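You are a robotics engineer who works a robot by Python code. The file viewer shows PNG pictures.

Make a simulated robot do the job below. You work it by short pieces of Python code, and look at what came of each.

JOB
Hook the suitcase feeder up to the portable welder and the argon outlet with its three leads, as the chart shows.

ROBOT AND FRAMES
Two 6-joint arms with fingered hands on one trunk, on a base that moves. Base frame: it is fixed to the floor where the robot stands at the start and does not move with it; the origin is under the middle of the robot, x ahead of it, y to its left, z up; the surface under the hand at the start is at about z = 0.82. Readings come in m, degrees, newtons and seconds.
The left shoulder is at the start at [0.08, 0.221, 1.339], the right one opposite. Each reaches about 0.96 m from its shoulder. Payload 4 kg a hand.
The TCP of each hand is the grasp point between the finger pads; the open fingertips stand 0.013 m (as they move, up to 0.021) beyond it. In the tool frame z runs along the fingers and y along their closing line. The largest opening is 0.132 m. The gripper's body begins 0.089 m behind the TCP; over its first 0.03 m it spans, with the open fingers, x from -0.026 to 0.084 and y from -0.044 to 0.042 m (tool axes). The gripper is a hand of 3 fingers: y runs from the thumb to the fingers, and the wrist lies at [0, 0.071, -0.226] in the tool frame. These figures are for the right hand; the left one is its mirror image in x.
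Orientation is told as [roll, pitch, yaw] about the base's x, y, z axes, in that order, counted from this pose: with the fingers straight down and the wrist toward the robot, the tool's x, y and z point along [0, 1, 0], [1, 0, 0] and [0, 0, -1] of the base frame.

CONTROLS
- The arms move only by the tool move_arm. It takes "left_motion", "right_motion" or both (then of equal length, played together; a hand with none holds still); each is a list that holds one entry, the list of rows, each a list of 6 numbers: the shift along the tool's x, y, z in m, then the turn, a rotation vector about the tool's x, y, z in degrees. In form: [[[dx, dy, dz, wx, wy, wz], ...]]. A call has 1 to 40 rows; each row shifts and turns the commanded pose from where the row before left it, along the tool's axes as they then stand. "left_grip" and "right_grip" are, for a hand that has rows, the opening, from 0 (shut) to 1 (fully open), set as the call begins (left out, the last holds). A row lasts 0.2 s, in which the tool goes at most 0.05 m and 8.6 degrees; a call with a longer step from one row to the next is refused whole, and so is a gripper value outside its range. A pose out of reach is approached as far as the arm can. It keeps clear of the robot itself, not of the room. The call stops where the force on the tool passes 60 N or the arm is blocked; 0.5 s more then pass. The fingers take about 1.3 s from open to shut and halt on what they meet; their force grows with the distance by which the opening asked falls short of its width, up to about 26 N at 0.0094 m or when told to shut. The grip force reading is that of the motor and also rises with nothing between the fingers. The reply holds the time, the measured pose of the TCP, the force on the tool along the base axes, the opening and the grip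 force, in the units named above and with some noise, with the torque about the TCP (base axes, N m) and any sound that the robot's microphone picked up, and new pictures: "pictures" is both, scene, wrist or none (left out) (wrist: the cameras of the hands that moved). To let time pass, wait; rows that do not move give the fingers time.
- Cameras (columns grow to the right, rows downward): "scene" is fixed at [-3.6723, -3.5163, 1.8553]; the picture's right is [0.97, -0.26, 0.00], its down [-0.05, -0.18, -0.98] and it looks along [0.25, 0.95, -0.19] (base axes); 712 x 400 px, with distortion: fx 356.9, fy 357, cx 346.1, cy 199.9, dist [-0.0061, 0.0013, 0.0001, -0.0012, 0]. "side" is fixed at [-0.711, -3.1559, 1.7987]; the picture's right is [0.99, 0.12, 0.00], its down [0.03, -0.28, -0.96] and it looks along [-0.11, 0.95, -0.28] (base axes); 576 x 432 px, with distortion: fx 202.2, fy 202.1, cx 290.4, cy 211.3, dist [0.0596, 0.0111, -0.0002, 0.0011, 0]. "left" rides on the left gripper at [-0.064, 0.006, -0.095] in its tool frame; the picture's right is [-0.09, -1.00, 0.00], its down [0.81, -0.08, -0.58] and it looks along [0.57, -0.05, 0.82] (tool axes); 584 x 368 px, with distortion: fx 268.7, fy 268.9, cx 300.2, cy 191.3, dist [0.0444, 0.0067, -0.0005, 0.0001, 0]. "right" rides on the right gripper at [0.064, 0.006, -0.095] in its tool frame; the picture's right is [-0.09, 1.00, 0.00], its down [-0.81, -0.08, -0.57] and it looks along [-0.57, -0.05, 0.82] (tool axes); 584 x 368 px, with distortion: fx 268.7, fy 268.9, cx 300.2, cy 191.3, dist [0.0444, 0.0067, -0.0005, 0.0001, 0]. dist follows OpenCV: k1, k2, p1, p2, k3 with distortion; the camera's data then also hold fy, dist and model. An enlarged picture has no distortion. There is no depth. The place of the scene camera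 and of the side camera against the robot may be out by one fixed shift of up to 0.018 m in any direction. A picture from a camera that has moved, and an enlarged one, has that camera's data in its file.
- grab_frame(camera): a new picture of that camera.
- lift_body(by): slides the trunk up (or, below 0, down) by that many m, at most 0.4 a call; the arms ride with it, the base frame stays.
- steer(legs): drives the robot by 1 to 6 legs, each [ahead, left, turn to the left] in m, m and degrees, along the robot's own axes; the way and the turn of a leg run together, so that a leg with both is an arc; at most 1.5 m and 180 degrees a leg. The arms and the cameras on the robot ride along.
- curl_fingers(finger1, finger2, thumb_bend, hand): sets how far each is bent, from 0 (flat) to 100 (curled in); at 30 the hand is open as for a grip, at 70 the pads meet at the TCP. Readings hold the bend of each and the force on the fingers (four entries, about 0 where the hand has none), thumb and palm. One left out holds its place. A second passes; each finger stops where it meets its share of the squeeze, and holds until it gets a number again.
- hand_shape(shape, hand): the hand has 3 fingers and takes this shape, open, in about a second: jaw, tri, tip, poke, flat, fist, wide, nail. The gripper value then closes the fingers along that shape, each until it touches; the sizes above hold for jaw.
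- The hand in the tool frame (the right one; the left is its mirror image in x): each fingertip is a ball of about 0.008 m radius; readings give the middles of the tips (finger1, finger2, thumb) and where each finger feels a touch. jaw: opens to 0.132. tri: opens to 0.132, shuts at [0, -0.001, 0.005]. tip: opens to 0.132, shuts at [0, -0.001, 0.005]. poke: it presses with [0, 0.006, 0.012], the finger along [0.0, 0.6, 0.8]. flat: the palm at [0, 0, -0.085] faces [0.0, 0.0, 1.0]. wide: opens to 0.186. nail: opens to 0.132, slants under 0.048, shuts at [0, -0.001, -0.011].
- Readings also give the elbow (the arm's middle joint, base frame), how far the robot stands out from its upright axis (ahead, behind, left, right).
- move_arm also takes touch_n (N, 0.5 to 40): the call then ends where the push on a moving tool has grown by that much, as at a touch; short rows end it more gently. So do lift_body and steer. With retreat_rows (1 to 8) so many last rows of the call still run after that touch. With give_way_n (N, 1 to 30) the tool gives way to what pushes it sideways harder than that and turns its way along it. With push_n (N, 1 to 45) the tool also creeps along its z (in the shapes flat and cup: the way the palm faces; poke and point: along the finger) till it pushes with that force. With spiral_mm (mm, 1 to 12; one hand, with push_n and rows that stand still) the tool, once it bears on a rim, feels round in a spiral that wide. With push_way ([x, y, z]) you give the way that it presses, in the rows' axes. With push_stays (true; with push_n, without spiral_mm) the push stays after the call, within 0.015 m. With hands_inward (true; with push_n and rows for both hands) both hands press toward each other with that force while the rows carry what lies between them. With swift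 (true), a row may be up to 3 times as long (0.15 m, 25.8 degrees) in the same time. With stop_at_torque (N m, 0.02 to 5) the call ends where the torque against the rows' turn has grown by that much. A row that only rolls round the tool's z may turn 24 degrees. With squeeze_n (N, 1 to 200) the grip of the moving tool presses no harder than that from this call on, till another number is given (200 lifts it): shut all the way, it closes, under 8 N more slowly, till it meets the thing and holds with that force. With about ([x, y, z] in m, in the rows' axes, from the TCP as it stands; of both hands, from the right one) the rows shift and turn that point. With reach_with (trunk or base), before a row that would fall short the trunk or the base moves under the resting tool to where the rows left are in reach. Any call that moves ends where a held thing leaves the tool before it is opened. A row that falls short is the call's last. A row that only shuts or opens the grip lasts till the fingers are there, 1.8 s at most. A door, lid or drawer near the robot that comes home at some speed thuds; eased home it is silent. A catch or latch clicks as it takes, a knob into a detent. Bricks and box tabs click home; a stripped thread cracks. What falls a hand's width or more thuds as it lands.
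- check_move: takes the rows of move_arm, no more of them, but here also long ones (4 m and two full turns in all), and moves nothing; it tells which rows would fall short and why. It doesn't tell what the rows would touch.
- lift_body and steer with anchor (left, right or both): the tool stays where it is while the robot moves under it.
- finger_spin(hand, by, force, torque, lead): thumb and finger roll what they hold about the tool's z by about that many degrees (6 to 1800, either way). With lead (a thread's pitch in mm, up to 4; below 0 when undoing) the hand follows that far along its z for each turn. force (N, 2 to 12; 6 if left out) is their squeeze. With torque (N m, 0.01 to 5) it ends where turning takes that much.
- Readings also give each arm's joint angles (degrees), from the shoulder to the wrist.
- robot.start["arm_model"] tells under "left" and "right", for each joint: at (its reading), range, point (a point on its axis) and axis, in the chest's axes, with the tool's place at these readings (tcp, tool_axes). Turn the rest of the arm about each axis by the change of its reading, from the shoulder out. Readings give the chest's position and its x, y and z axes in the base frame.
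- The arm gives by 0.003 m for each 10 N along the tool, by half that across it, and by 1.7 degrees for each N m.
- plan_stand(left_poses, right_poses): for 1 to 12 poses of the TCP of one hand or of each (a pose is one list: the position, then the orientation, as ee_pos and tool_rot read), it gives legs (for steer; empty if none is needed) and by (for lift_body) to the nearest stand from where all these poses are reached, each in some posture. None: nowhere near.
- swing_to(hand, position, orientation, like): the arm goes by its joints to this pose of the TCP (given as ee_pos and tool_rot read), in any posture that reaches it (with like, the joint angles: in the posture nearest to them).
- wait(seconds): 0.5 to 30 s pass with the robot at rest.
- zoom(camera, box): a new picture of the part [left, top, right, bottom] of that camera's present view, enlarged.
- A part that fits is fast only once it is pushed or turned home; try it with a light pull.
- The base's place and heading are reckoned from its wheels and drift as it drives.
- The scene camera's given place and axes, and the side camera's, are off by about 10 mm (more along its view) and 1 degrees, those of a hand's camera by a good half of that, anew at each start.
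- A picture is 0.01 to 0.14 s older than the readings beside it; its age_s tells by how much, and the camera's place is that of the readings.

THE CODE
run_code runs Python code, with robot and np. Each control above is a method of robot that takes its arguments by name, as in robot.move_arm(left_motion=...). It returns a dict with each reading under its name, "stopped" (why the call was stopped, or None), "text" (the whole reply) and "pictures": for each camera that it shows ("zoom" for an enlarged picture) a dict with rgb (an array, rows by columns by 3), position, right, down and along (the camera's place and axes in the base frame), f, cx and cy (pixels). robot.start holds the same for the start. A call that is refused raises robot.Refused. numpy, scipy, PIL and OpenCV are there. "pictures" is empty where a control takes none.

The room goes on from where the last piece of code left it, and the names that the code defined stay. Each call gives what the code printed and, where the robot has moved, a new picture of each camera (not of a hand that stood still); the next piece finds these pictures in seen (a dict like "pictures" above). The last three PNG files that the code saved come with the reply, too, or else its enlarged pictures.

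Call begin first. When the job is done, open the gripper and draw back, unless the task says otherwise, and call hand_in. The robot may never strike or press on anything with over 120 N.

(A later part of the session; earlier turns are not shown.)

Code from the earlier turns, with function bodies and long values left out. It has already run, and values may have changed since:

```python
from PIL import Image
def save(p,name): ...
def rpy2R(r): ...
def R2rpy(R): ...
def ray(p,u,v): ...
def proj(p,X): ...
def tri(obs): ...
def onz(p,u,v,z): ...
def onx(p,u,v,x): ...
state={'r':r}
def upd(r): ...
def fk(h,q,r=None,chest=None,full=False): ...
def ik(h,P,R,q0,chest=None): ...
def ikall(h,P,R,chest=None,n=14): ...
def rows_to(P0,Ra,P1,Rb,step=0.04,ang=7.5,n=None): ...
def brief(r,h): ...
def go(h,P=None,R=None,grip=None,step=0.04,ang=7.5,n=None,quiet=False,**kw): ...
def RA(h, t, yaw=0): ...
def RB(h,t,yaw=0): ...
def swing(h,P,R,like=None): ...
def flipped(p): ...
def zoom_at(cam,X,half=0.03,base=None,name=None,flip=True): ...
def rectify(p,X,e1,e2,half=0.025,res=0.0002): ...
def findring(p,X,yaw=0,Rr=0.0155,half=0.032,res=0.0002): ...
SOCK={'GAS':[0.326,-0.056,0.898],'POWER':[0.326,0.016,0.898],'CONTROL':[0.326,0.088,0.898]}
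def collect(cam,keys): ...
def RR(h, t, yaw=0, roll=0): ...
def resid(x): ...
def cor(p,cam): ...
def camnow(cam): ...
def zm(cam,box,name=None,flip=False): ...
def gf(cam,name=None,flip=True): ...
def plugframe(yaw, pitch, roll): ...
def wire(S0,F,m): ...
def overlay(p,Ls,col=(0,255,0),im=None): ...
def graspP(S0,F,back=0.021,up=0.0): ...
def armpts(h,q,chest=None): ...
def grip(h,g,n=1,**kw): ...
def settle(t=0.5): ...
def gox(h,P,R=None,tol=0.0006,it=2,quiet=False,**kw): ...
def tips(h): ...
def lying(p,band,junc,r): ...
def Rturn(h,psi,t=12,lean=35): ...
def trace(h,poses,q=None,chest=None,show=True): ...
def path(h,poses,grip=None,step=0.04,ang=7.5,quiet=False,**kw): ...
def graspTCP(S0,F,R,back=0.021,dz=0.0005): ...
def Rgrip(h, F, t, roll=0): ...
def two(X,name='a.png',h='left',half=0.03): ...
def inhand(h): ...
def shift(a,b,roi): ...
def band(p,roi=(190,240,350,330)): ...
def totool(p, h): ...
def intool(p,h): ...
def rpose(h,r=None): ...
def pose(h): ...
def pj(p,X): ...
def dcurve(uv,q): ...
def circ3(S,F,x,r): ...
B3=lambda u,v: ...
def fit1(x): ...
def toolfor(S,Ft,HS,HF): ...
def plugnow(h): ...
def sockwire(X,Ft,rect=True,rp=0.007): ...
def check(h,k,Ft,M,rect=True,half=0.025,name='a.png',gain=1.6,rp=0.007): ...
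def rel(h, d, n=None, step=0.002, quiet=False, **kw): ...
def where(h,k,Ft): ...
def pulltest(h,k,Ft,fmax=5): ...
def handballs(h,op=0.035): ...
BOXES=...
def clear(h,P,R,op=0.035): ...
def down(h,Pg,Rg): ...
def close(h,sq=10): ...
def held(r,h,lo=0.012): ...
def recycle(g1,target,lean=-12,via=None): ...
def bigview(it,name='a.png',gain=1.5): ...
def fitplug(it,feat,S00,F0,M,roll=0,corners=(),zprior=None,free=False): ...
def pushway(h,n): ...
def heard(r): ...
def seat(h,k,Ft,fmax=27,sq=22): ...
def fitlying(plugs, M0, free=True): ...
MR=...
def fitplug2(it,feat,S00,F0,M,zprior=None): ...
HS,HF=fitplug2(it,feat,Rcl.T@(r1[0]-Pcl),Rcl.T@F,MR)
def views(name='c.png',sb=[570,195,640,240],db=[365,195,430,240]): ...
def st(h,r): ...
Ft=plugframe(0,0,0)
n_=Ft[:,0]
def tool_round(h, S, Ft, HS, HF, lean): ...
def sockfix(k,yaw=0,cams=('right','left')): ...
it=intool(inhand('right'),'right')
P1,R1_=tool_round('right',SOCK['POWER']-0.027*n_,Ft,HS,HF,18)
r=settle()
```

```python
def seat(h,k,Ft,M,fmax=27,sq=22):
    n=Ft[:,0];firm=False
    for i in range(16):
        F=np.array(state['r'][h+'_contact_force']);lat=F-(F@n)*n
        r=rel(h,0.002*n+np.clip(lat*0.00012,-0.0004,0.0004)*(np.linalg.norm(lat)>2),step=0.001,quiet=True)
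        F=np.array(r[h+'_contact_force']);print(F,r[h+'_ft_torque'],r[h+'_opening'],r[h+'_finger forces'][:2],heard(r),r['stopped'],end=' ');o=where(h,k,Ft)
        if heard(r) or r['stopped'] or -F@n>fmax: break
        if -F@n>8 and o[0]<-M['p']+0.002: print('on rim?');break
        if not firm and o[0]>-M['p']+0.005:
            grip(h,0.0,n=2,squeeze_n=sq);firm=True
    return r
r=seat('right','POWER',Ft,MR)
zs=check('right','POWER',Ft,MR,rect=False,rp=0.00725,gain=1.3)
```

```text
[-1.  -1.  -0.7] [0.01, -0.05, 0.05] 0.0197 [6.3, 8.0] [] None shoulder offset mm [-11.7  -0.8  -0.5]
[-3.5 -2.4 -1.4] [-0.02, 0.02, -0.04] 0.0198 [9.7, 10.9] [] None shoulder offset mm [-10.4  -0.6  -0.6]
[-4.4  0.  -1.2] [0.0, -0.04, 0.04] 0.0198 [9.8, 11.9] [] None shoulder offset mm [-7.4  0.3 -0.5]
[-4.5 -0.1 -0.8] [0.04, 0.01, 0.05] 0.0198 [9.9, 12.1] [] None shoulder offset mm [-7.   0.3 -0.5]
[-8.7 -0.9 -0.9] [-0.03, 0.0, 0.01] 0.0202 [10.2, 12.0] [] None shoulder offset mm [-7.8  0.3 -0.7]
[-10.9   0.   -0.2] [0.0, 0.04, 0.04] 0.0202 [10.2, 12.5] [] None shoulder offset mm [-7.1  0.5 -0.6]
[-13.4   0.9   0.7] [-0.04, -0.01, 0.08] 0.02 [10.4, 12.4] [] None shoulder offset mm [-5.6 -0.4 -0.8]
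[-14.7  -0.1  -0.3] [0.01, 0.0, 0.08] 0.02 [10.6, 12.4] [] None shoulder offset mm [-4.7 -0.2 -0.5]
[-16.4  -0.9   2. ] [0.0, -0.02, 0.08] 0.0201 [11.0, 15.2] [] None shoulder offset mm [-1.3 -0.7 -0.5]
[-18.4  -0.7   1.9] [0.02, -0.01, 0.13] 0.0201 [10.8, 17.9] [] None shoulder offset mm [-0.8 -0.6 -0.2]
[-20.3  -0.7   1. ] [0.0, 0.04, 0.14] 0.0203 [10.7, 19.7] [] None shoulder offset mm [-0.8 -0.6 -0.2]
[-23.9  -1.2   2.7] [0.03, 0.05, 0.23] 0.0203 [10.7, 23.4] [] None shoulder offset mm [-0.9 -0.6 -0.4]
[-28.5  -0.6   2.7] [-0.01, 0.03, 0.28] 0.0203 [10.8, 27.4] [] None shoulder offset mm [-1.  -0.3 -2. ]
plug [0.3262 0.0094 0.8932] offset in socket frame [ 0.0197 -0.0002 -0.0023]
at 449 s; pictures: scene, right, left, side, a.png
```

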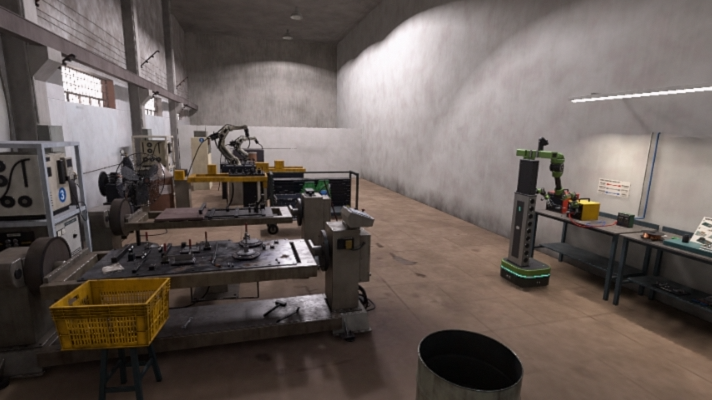

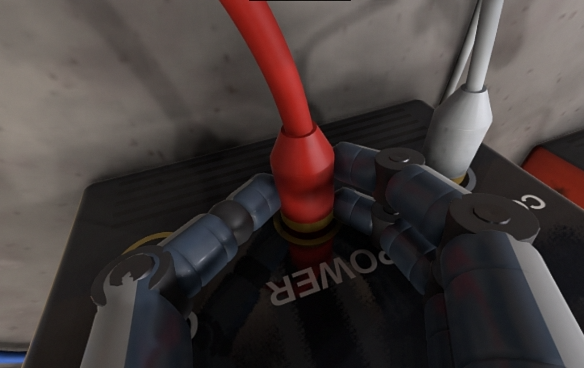

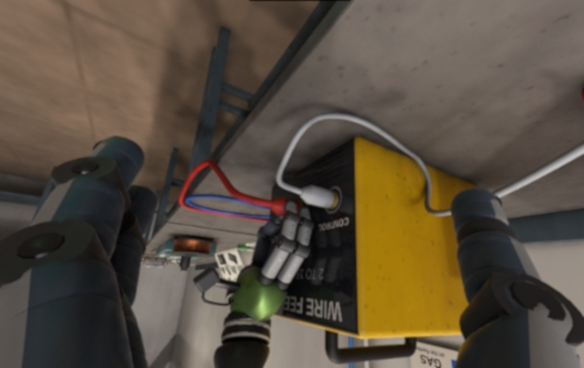

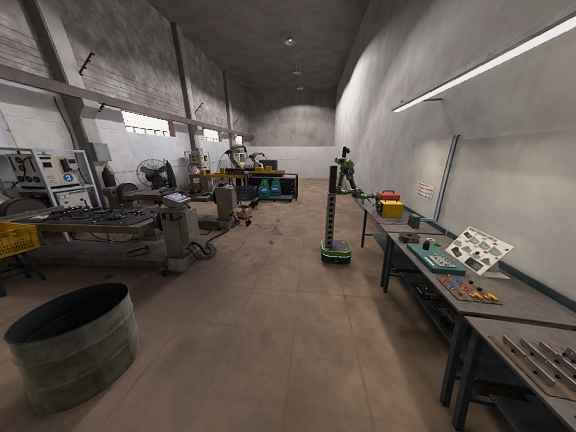

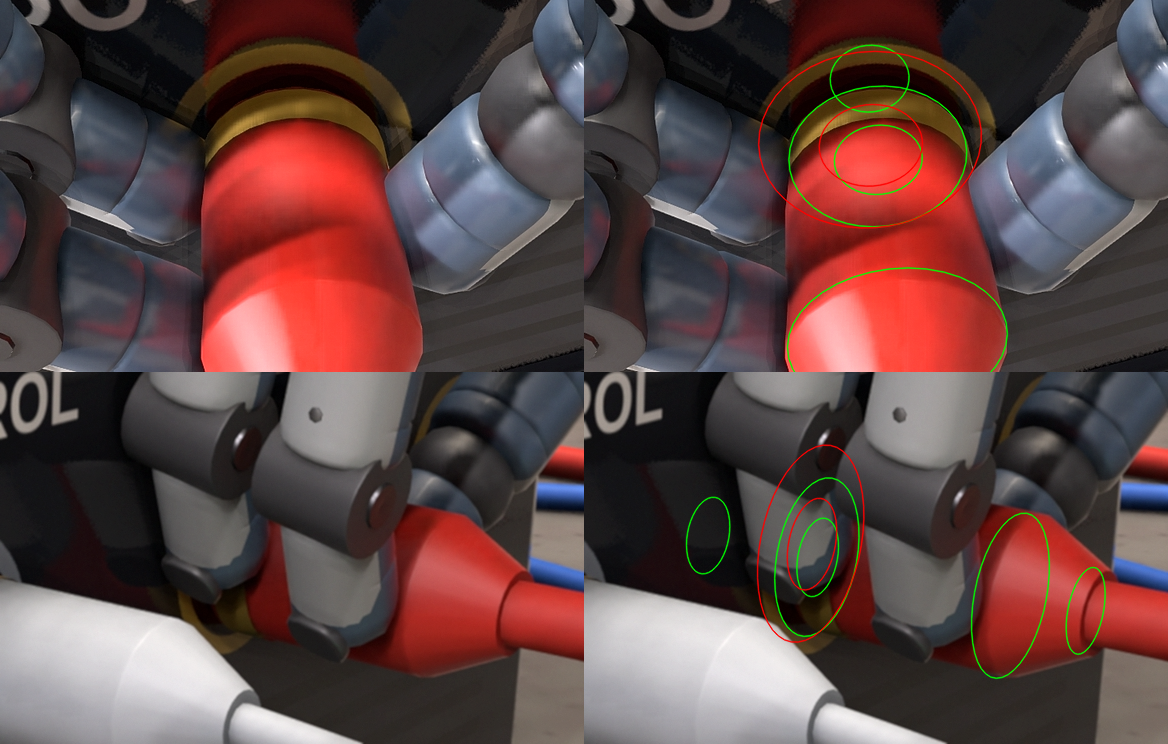

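```python
def relax(h,n,target=-2.0):
    for i in range(10):
        f=np.array(settle()[h+'_contact_force'])@n
        if f>target-0.5: break
        rel(h,-min(0.004,max(0.0007,(target-f)*0.0003))*n,step=0.001,quiet=True)
    r=state['r'];print('relaxed',r[h+'_contact_force'],r[h+'_finger forces'])
relax('right',n_);o0=where('right','POWER',Ft)
r=grip('right',0.22);print(r['right_opening'],r['right_contact_force']);o1=where('right','POWER',Ft)
ia=inhand('right')
rel('right',-0.004*n_,step=0.001,quiet=True);o2=where('right','POWER',Ft)
it=intool(inhand('right'),'right')
Image.fromarray(np.vstack([overlay(intool(ia,'right'),wire(HS,HF,MR)),overlay(it,wire(HS,HF,MR))])).save('a.png')
zs=check('right','POWER',Ft,MR,rect=False,rp=0.00725,gain=1.3,name='b.png')
```

```text
relaxed [-0.9, -1.9, -1.0] [9.7, 13.2, 0.0, 0.1, 23.0, 0.1]
shoulder offset mm [-1.5 -0.2  0. ]
0.0277 [-0.4, -0.6, -1.0]
shoulder offset mm [-1.6  0.2  0.2]
shoulder offset mm [-4.6  0.1  0.5]
plug [0.3225 0.0098 0.8957] offset in socket frame [ 0.016  -0.      0.0006]
at 459 s; pictures: scene, right, side, a.png, b.png
```

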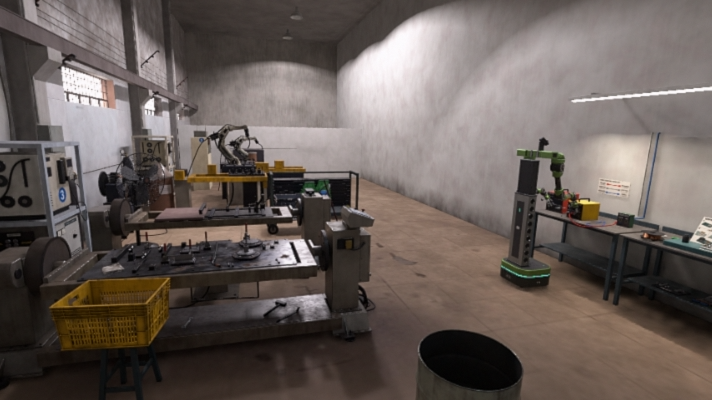

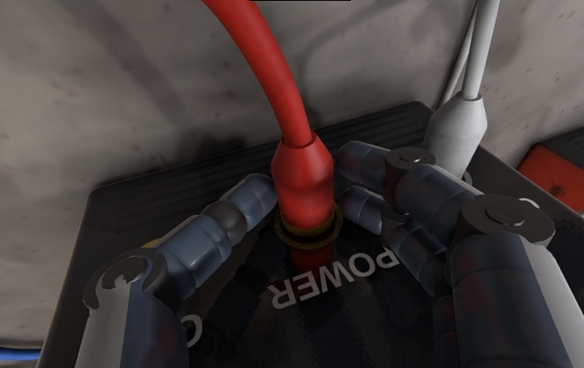

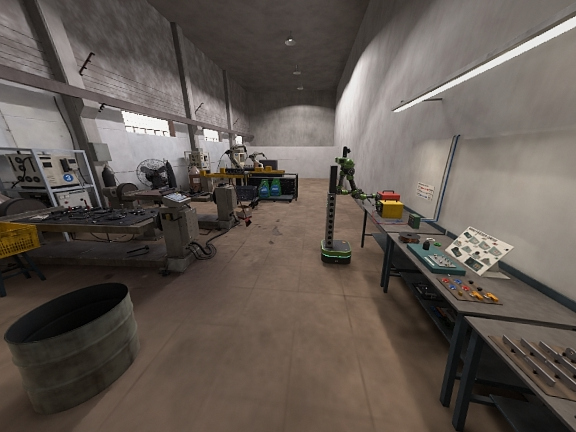

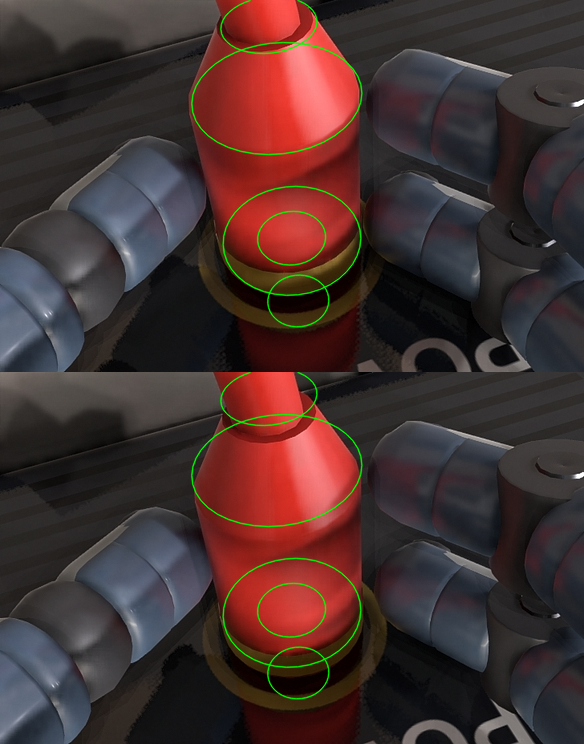

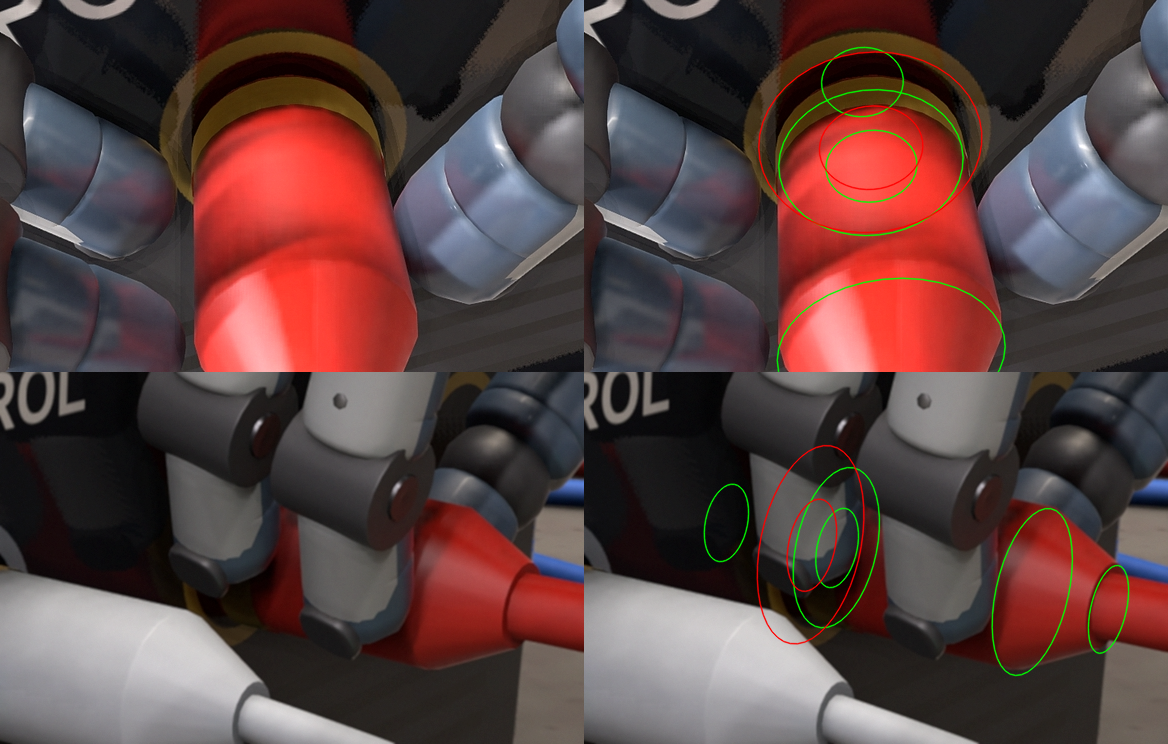

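```python
rel('right',-0.001*n_,step=0.001,quiet=True);o2=where('right','POWER',Ft)
r=grip('right',0.0,n=3,squeeze_n=22);print(r['right_opening'],r['right_finger forces'],r['right_contact_force'])
HS=HS+0.004*HF[:,0]
r=seat('right','POWER',Ft,MR)
zs=check('right','POWER',Ft,MR,rect=False,rp=0.00725,gain=1.3)
```

```text
shoulder offset mm [-5.4 -0.2 -1.7]
0.0205 [9.1, 10.8, 0.0, 0.0, 20.7, 0.1] [1.1, -0.7, 0.4]
[-2.5 -0.1 -2.2] [0.02, 0.03, 0.0] 0.0205 [9.4, 10.2] [] None shoulder offset mm [-2.3 -0.3  0.3]
[-3.9 -2.2 -0.7] [0.0, 0.02, -0.01] 0.0205 [9.4, 10.1] [] None shoulder offset mm [-2.2 -0.2  0.2]
[-9.5 -0.5  0.3] [0.0, 0.04, 0.02] 0.0208 [9.8, 10.8] [] None shoulder offset mm [-3.2 -0.  -0.3]
[-12.3   0.9   0.4] [0.02, 0.02, 0.05] 0.0209 [10.1, 11.5] [] None shoulder offset mm [-2.8 -0.  -0.7]
[-14.2   0.5  -0.6] [0.0, 0.04, 0.02] 0.021 [10.6, 12.0] ['heard: snap'] None shoulder offset mm [ 0.4 -1.5 -1.6]
plug [0.3275 0.0081 0.8936] offset in socket frame [ 0.021  -0.0016 -0.0017]
at 465 s; pictures: scene, right, side, a.png
```

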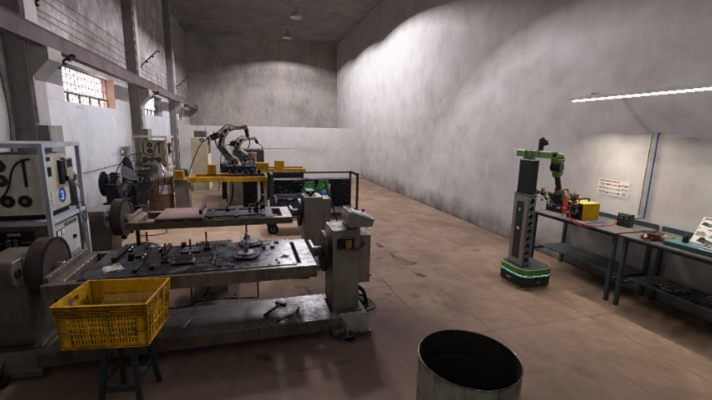

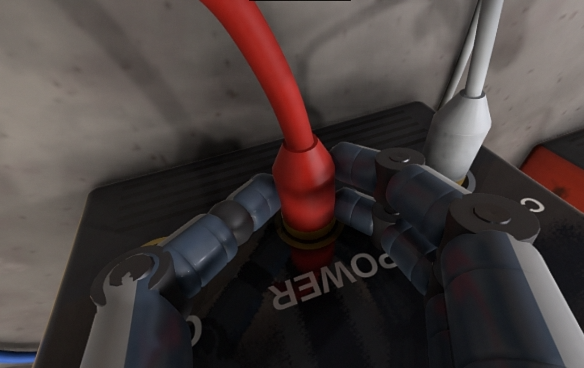

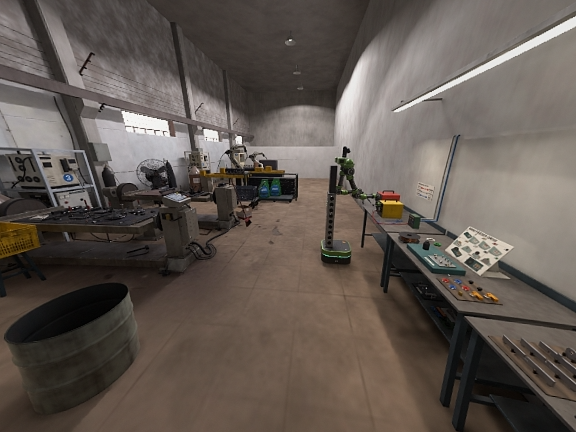

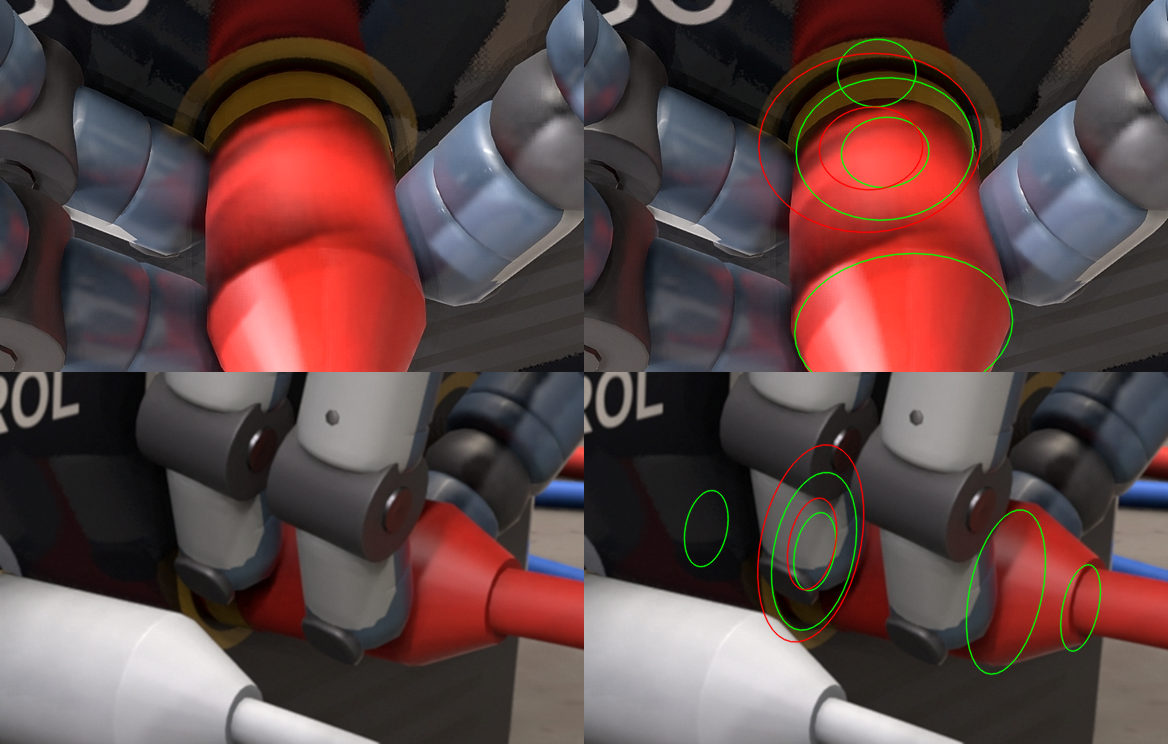

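```python
r=rel('right',0.002*n_,step=0.001,quiet=True);print(r['right_contact_force'],r['right_finger forces'],heard(r));where('right','POWER',Ft)
ia=zoom_at('right',SOCK['POWER'],half=0.02)
r=pulltest('right','POWER',Ft,fmax=7.5)
ib=zoom_at('right',SOCK['POWER'],half=0.02)
Image.fromarray(np.clip(np.vstack([ia['rgb'],ib['rgb']])*1.8,0,255).astype(np.uint8)).save('b.png')
rel('right',0.002*n_,quiet=True)
r=grip('right',0.27);print(r['right_contact_force'])
P,R=pose('right')
go('right',P-0.04*R[:,2]-0.008*n_,R,step=0.01,quiet=True)
go('right',[0.23,-0.12,1.02],RR('right',20,0),grip=0.8)
views()
```

```text
[-17.3, 1.3, -0.8] [11.1, 12.4, 0.0, 0.1, 22.4, 0.1] []
shoulder offset mm [-0.1 -0.5 -1.7]
-18.5 shoulder offset mm [-0.3 -0.6 -1.5]
-12.2 shoulder offset mm [ 0.2 -0.8 -0.6]
-6.5 shoulder offset mm [-0.5 -0.3  1. ]
-0.6 shoulder offset mm [-1.2 -1.2 -1.8]
6.0 shoulder offset mm [-1.4 -1.2 -1.5]
pull [8.3, 0.2, -4.2]
[0.2, 0.6, -0.3]
right t 480.0 pos [0.2294, -0.1209, 1.0226] rot [-20.1, -0.3, 90.2] F [-0.4, 0.3, 0.0] T [-0.01, 0.01, 0.0] open 0.1043 gf 0.1 q [-16.0, 0.8, 0.0, 112.8, -44.5, -102.0, -81.8] stopped None
  >> right joints allow a turn about the tool's z of: [20.0, -90.0]
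  >> stops so far: 1
at 480 s; pictures: scene, right, side, b.png, c.png
```

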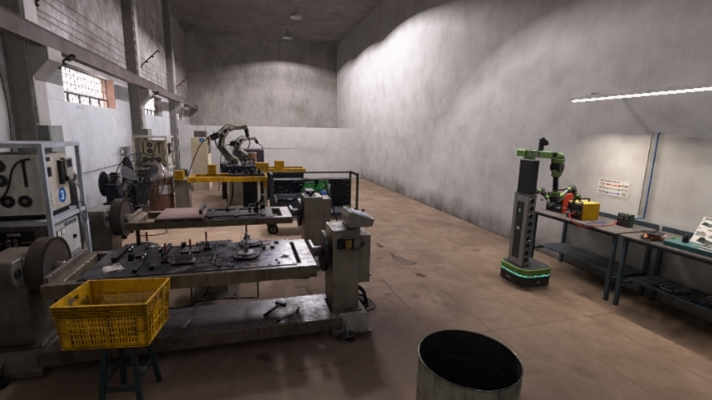

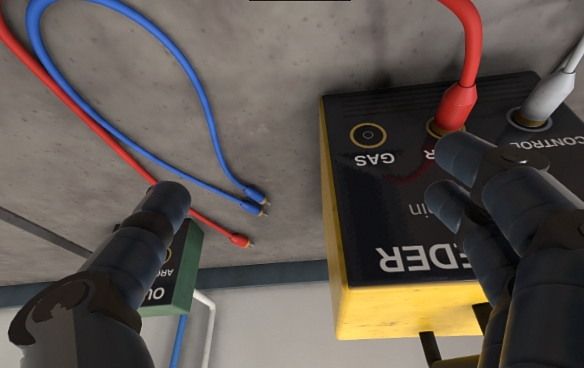

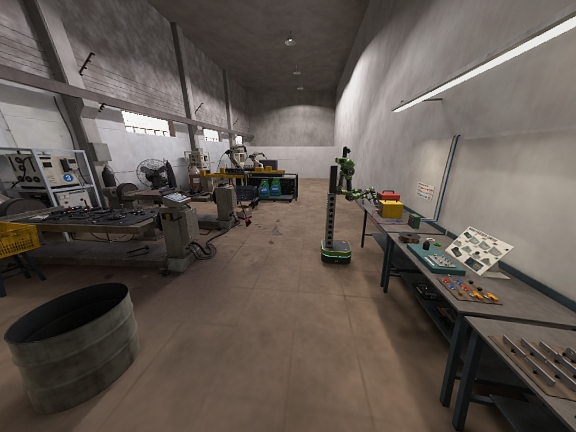

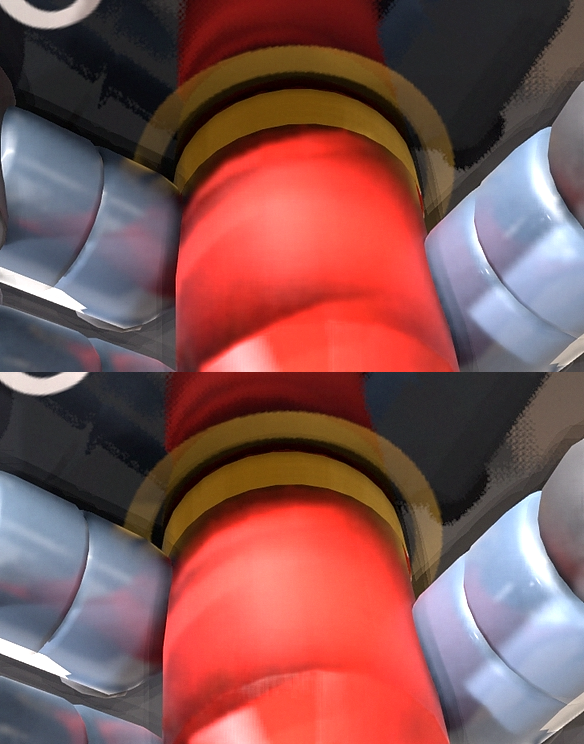

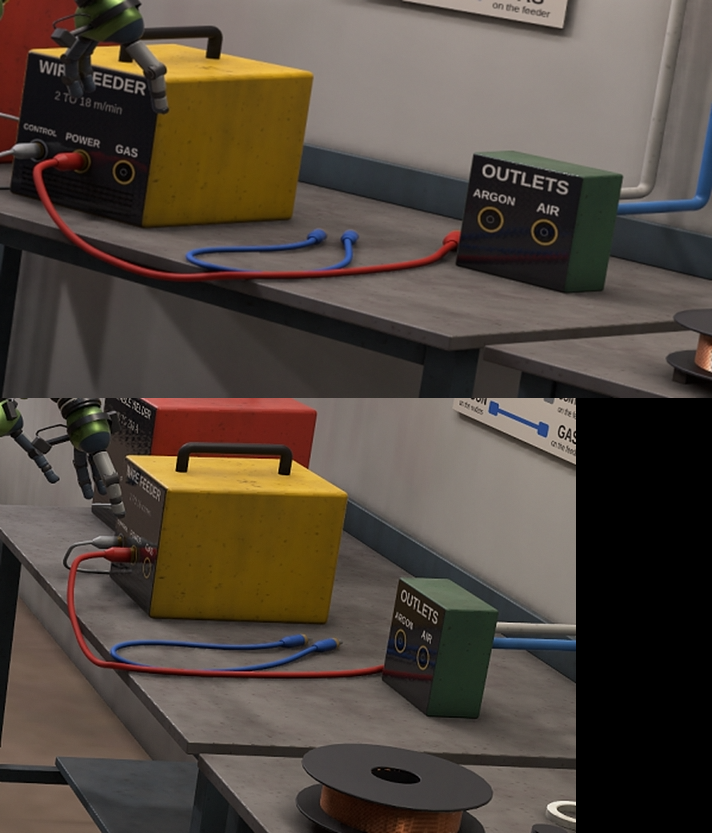

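```python
def park_left():
    c=np.array(state['r']['chest position'])
    P,R=fk('left',[30,15,0,120,-25,-80,-95])
    ps=[(c+[0.49,0.33,-0.43],RR('left',40,-20)),(P,R)]
    w=trace('left',ps,show=False);print(w,P)
    if w<0.01: path('left',ps,quiet=True)
park_left()
go('right',[0.2,-0.16,1.04],RR('right',15,15),quiet=True)
r=upd(robot.steer(legs=[[0,-0.12,0.9],[0.25,0,0]]));brief(r,'right');print(r['robot x, y, heading'])
go('right',[0.62,-0.25,0.915],RR('right',3,25));settle()
Rc_=zoom_at('right',[0.655,-0.275,0.834],half=0.05,name='a.png')
gf('right','b.png')
```

```text
2.8631179453868233e-09 [0.3039 0.5889 1.2252]
right t 487.7 pos [0.4549, -0.2682, 1.0414] rot [-15.2, 0.2, 106.2] F [0.1, 0.0, 0.7] T [-0.01, -0.03, 0.01] open 0.1043 gf 0.1 q [-7.8, -3.6, 0.0, 121.7, -37.9, -95.4, -104.1] stopped None
  >> stops so far: 1
[-0.0305, -0.045, 0.3]
right t 489.6 pos [0.6231, -0.2473, 0.9134] rot [-2.7, -0.3, 114.9] F [0.0, -0.8, 0.1] T [0.0, 0.01, -0.03] open 0.1043 gf 0.0 q [-7.6, 25.5, 0.0, 63.3, -38.3, -76.2, -100.7] stopped None
  >> right joints allow a turn about the tool's z of: [80.0, -60.0]
  >> stops so far: 1
at 490 s; pictures: scene, right, left, side, a.png, b.png
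```

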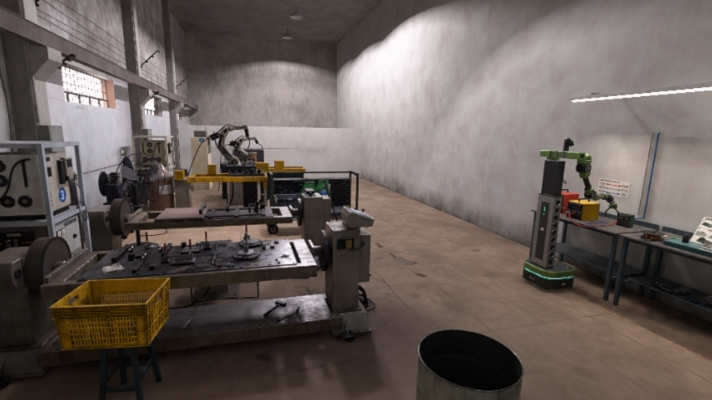

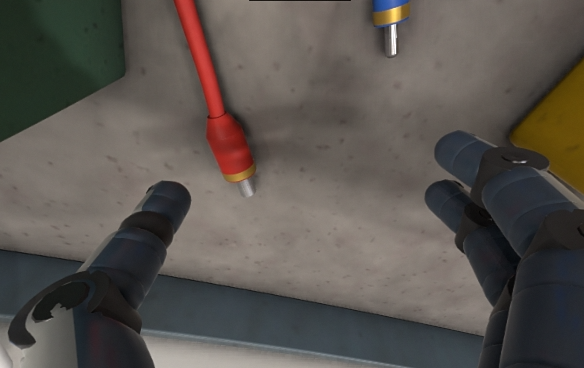

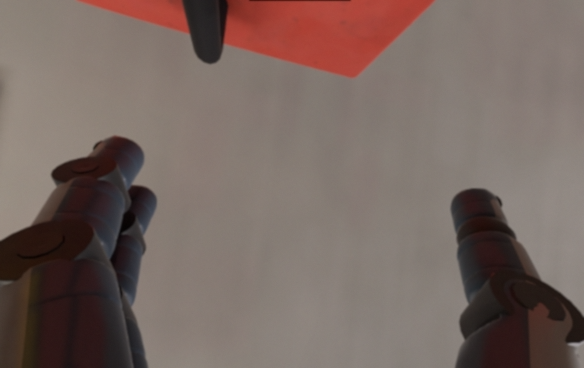

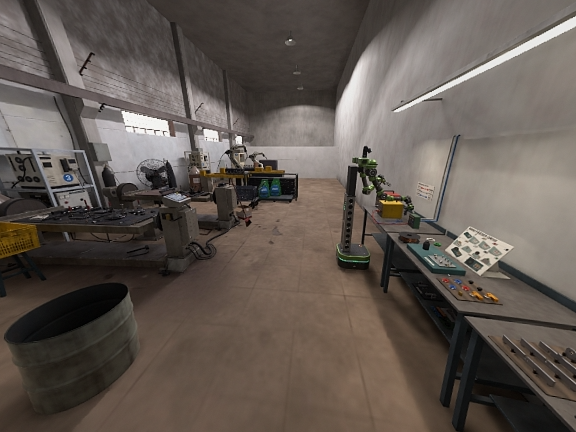

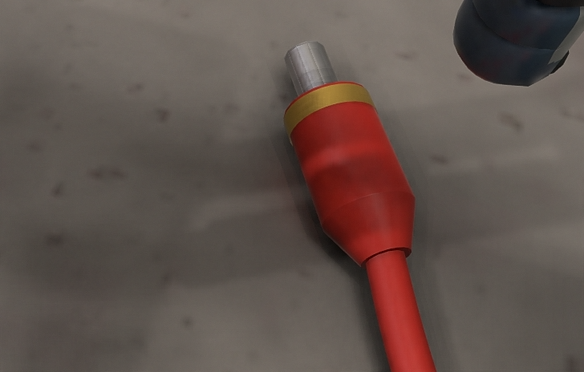

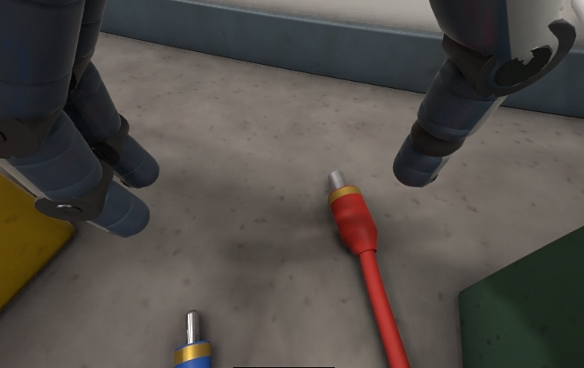

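```python
RT=gf('right')
print('outlet corner',onz(RT,461,291,0.8205),onz(RT,464,365,0.8205),'feeder corner',onz(RT,76,232,0.8205))
f=[(Rc_,{'cone':[(362,265),(372,253),(392,247),(410,251)],'rear':[(322,227),(340,205),(372,193),(400,192),(415,200)],'sh':[(286,115),(302,95),(335,83),(362,86)],'tip':[(286,58),(293,46),(308,41),(322,46)]})]
_,(r2,)=fitlying([(onz(Rc_,328,112,0.833),35,f)],MR,free=False);print(r2)
Image.fromarray(overlay(Rc_,wire(r2[0],plugframe(r2[1],0,0),MR))).save('a.png')
F=plugframe(r2[1],0,0);Rg=Rgrip('right',F,13,3);Pg=graspTCP(r2[0],F,Rg,back=0.0215,dz=0.001)
print(Pg,clear('right',Pg,Rg,0.042));trace('right',[(Pg,Rg)])
```

```text
outlet corner [ 0.6445 -0.362   0.8205] [ 0.6045 -0.3606  0.8205] feeder corner [ 0.5973 -0.0991  0.8205]
{'r': 0.0125, 'L': 0.034, 'c': 0.0123, 'rc': 0.0065, 'rp': 0.0062, 'p': 0.0206} res 1.0
(array([ 0.6837, -0.2782,  0.8324]), 29.84569221830674)
[ 0.6643 -0.2896  0.8381] [(-0.0029, 10, 'outlets'), (0.0047, 15, 'outlets'), (0.0078, 11, 'outlets')]
[ 0.664 -0.29   0.838] [  0.  32.  39. -36. -47. -95.] 0.0 el [ 0.28 -0.26  1.21] wr [ 0.591 -0.264  1.061]
at 490 s; pictures: a.png
```

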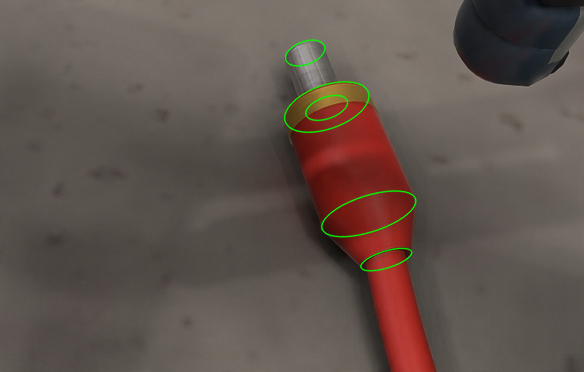

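```python
BOXES['outlets']=([0.5745,-0.505,0.82],[0.648,-0.359,0.99])
Rg=Rgrip('right',plugframe(r2[1]-6,0,0),13,2.5);Pg=graspTCP(r2[0],F,Rg,back=0.0215,dz=0.001)
print(Pg,clear('right',Pg,Rg,0.042))
r=gox('right',Pg+[0,0,0.03],Rg,grip=0.32,step=0.012,touch_n=5)
if not r['stopped']:
    down('right',Pg,Rg)
z=zoom_at('right',r2[0]-0.018*F[:,0],half=0.035)
Image.fromarray(overlay(z,wire(r2[0],plugframe(r2[1],0,0),MR))).save('a.png')
```

```text
[ 0.6642 -0.2895  0.8381] [(0.0141, 11, 'outlets'), (0.0158, 15, 'outlets'), (0.0166, 12, 'outlets')]
right t 495.7 pos [0.6641, -0.2896, 0.8698] rot [-12.9, -2.4, 114.0] F [-0.4, 0.6, 0.4] T [0.01, 0.02, -0.02] open 0.0417 gf 0.1 q [-0.6, 28.4, 0.0, 50.5, -35.9, -57.4, -94.0] stopped None
  >> right joints allow a turn about the tool's z of: [40.0, -50.0]
  >> stops so far: 1
right t 501.0 pos [0.6635, -0.289, 0.8376] rot [-13.1, -2.1, 113.6] F [-0.6, -1.7, 3.2] T [-0.05, -0.01, -0.03] open 0.0418 gf 0.0 q [-0.7, 31.9, 0.0, 38.7, -40.2, -50.9, -86.9] stopped None
  >> stops so far: 1
want [ 0.6642 -0.2895  0.8381] got [ 0.6667 -0.2898  0.8362] [0.8, 0.0, 0.0, 0.1, 2.8, 0.0]
at 501 s; pictures: scene, right, side, a.png
```

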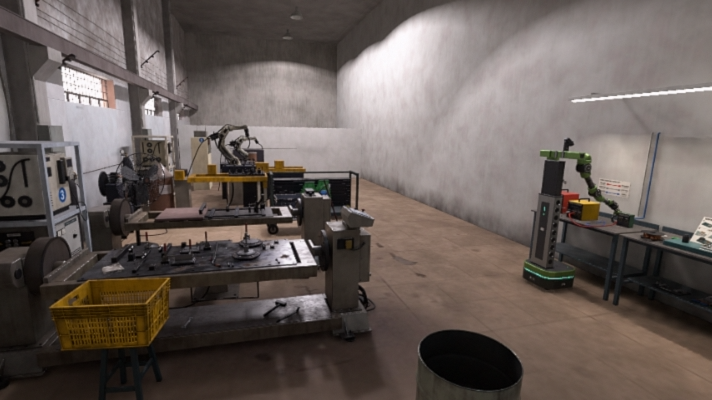

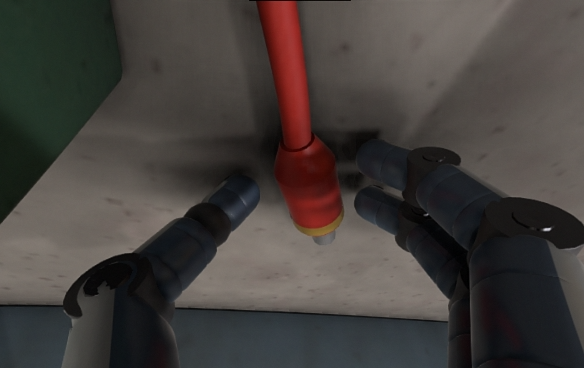

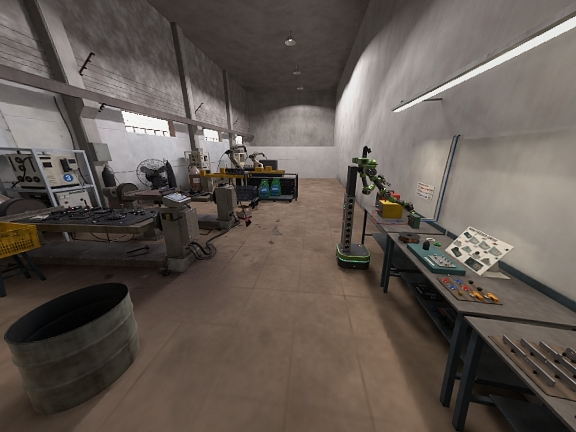

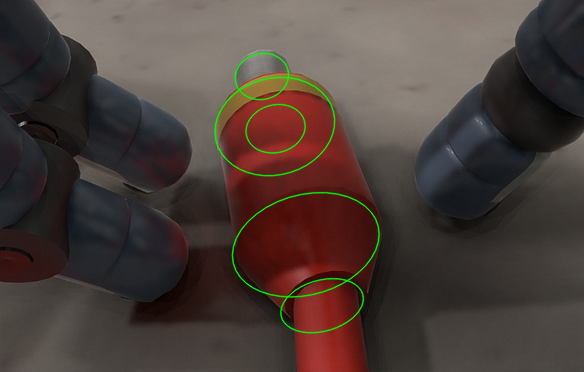

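```python
r=close('right');Pcl,Rcl=pose('right')
r=rel('right',[0,0,0.007],quiet=True);print(r['right_opening'],r['stopped'])
r=grip('right',0.0,n=3,squeeze_n=15);r=settle(1);print(r['right_opening'],r['right_finger forces'],r['right_contact_force'])
it=intool(inhand('right'),'right');bigview(it,gain=2.5)
```

```text
closed 0.0231 [6.4, 0.1, 0.1, 0.0, 0.5, 0.0] [-1.3, 1.2, 6.2] None
0.0219 None
0.021 [5.1, 4.0, 0.1, 0.0, 9.2, 0.0] [-0.4, 0.2, -0.8]
at 505 s; pictures: scene, right, side, a.png
```

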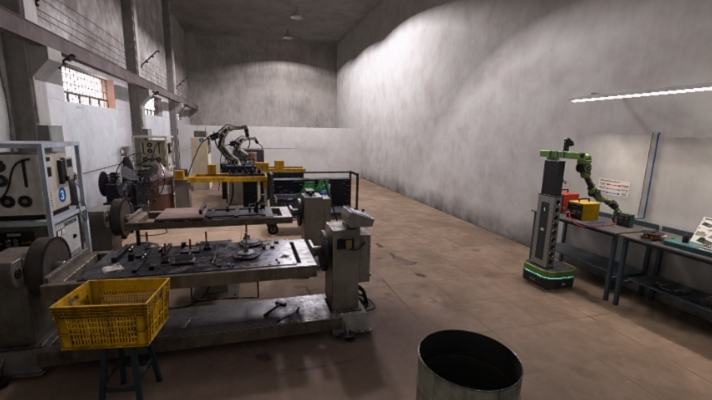

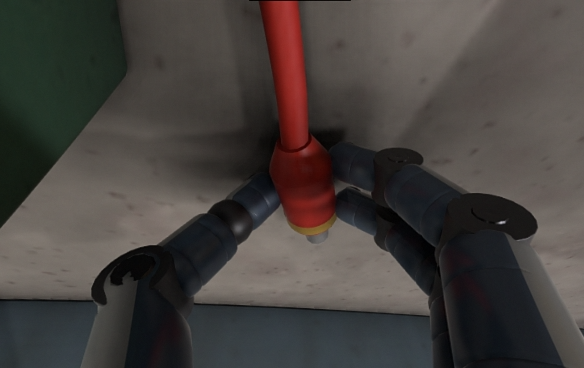

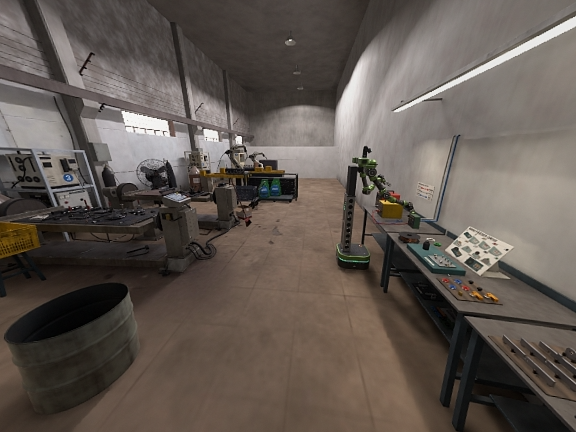

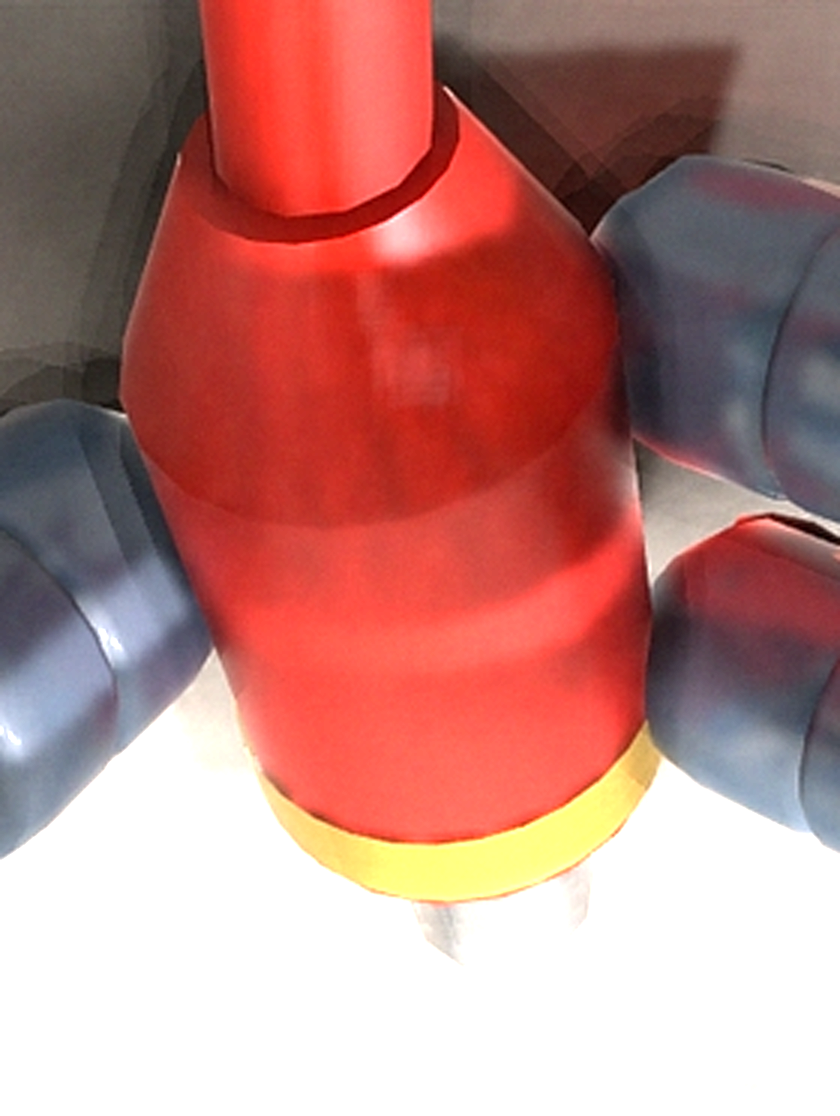

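```python
r=rel('right',[0,0,-0.009],step=0.0015,touch_n=3,quiet=True);r=grip('right',0.3)
rel('right',[0,0,0.004],quiet=True)
z=zoom_at('right',r2[0]-0.018*F[:,0],half=0.035)
Image.fromarray(overlay(z,wire(r2[0],plugframe(r2[1],0,0),MR))).save('a.png');zz=z
```

```text
at 509 s; pictures: scene, right, side, a.png
```

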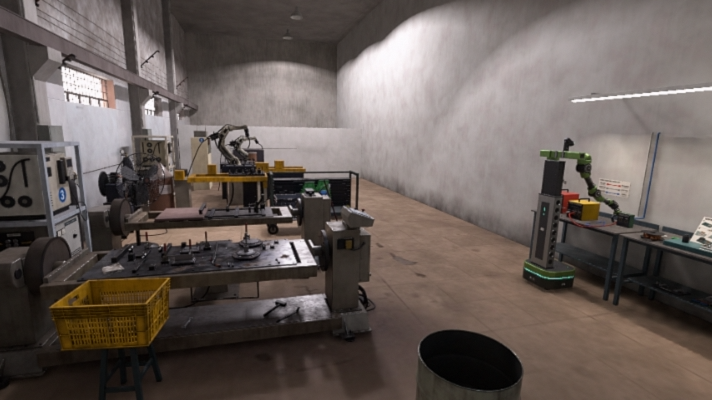

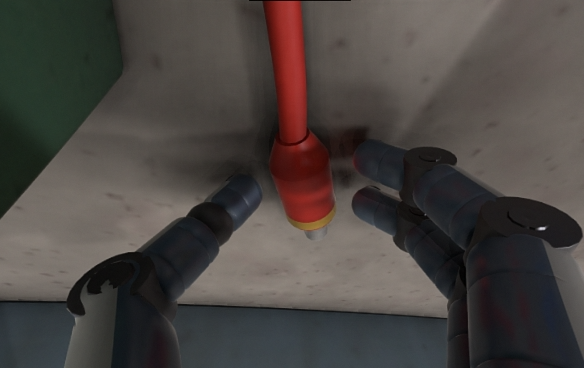

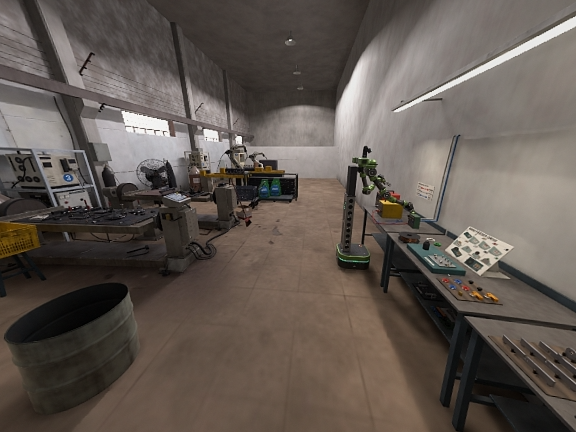

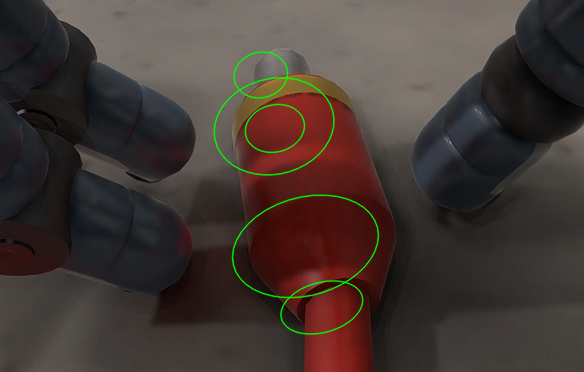

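```python
def close(h,sq=10):
    for k in range(3):
        r=grip(h,0.0,n=7 if k==0 else 3,squeeze_n=sq,push_n=2);ff=r[h+'_finger forces']
        print('closed',r[h+'_opening'],ff,r[h+'_contact_force'],r['stopped'])
        if ff[4]>0.7*sq and min(ff[:2])>0.25*sq: break
    return r
P,_=pose('right')
Rg=Rgrip('right',plugframe(27,0,0),13,2.5)
go('right',P+0.002*F[:,0]-0.0008*F[:,1],Rg,quiet=True)
r=rel('right',[0,0,-0.007],step=0.0012,touch_n=3,quiet=True);r=settle();print(r['right_finger forces'],pose('right')[0])
r=close('right');Pcl,Rcl=pose('right')
r=rel('right',[0,0,0.007],quiet=True);print(r['right_opening'],r['stopped'])
r=grip('right',0.0,n=3,squeeze_n=15);r=settle(1);print(r['right_opening'],r['right_finger forces'],r['right_contact_force'])
it=intool(inhand('right'),'right');bigview(it,gain=1.7)
```

```text
[0.0, 0.0, 0.0, 0.1, 0.6, 0.0] [ 0.6678 -0.2889  0.8381]
closed 0.0224 [7.1, 4.4, 0.0, 0.0, 9.4, 0.0] [0.3, 0.5, 1.2] None
0.0224 None
0.0217 [7.2, 5.9, 0.0, 0.0, 13.1, 0.0] [0.2, -0.3, -0.8]
at 518 s; pictures: scene, right, side, a.png
```

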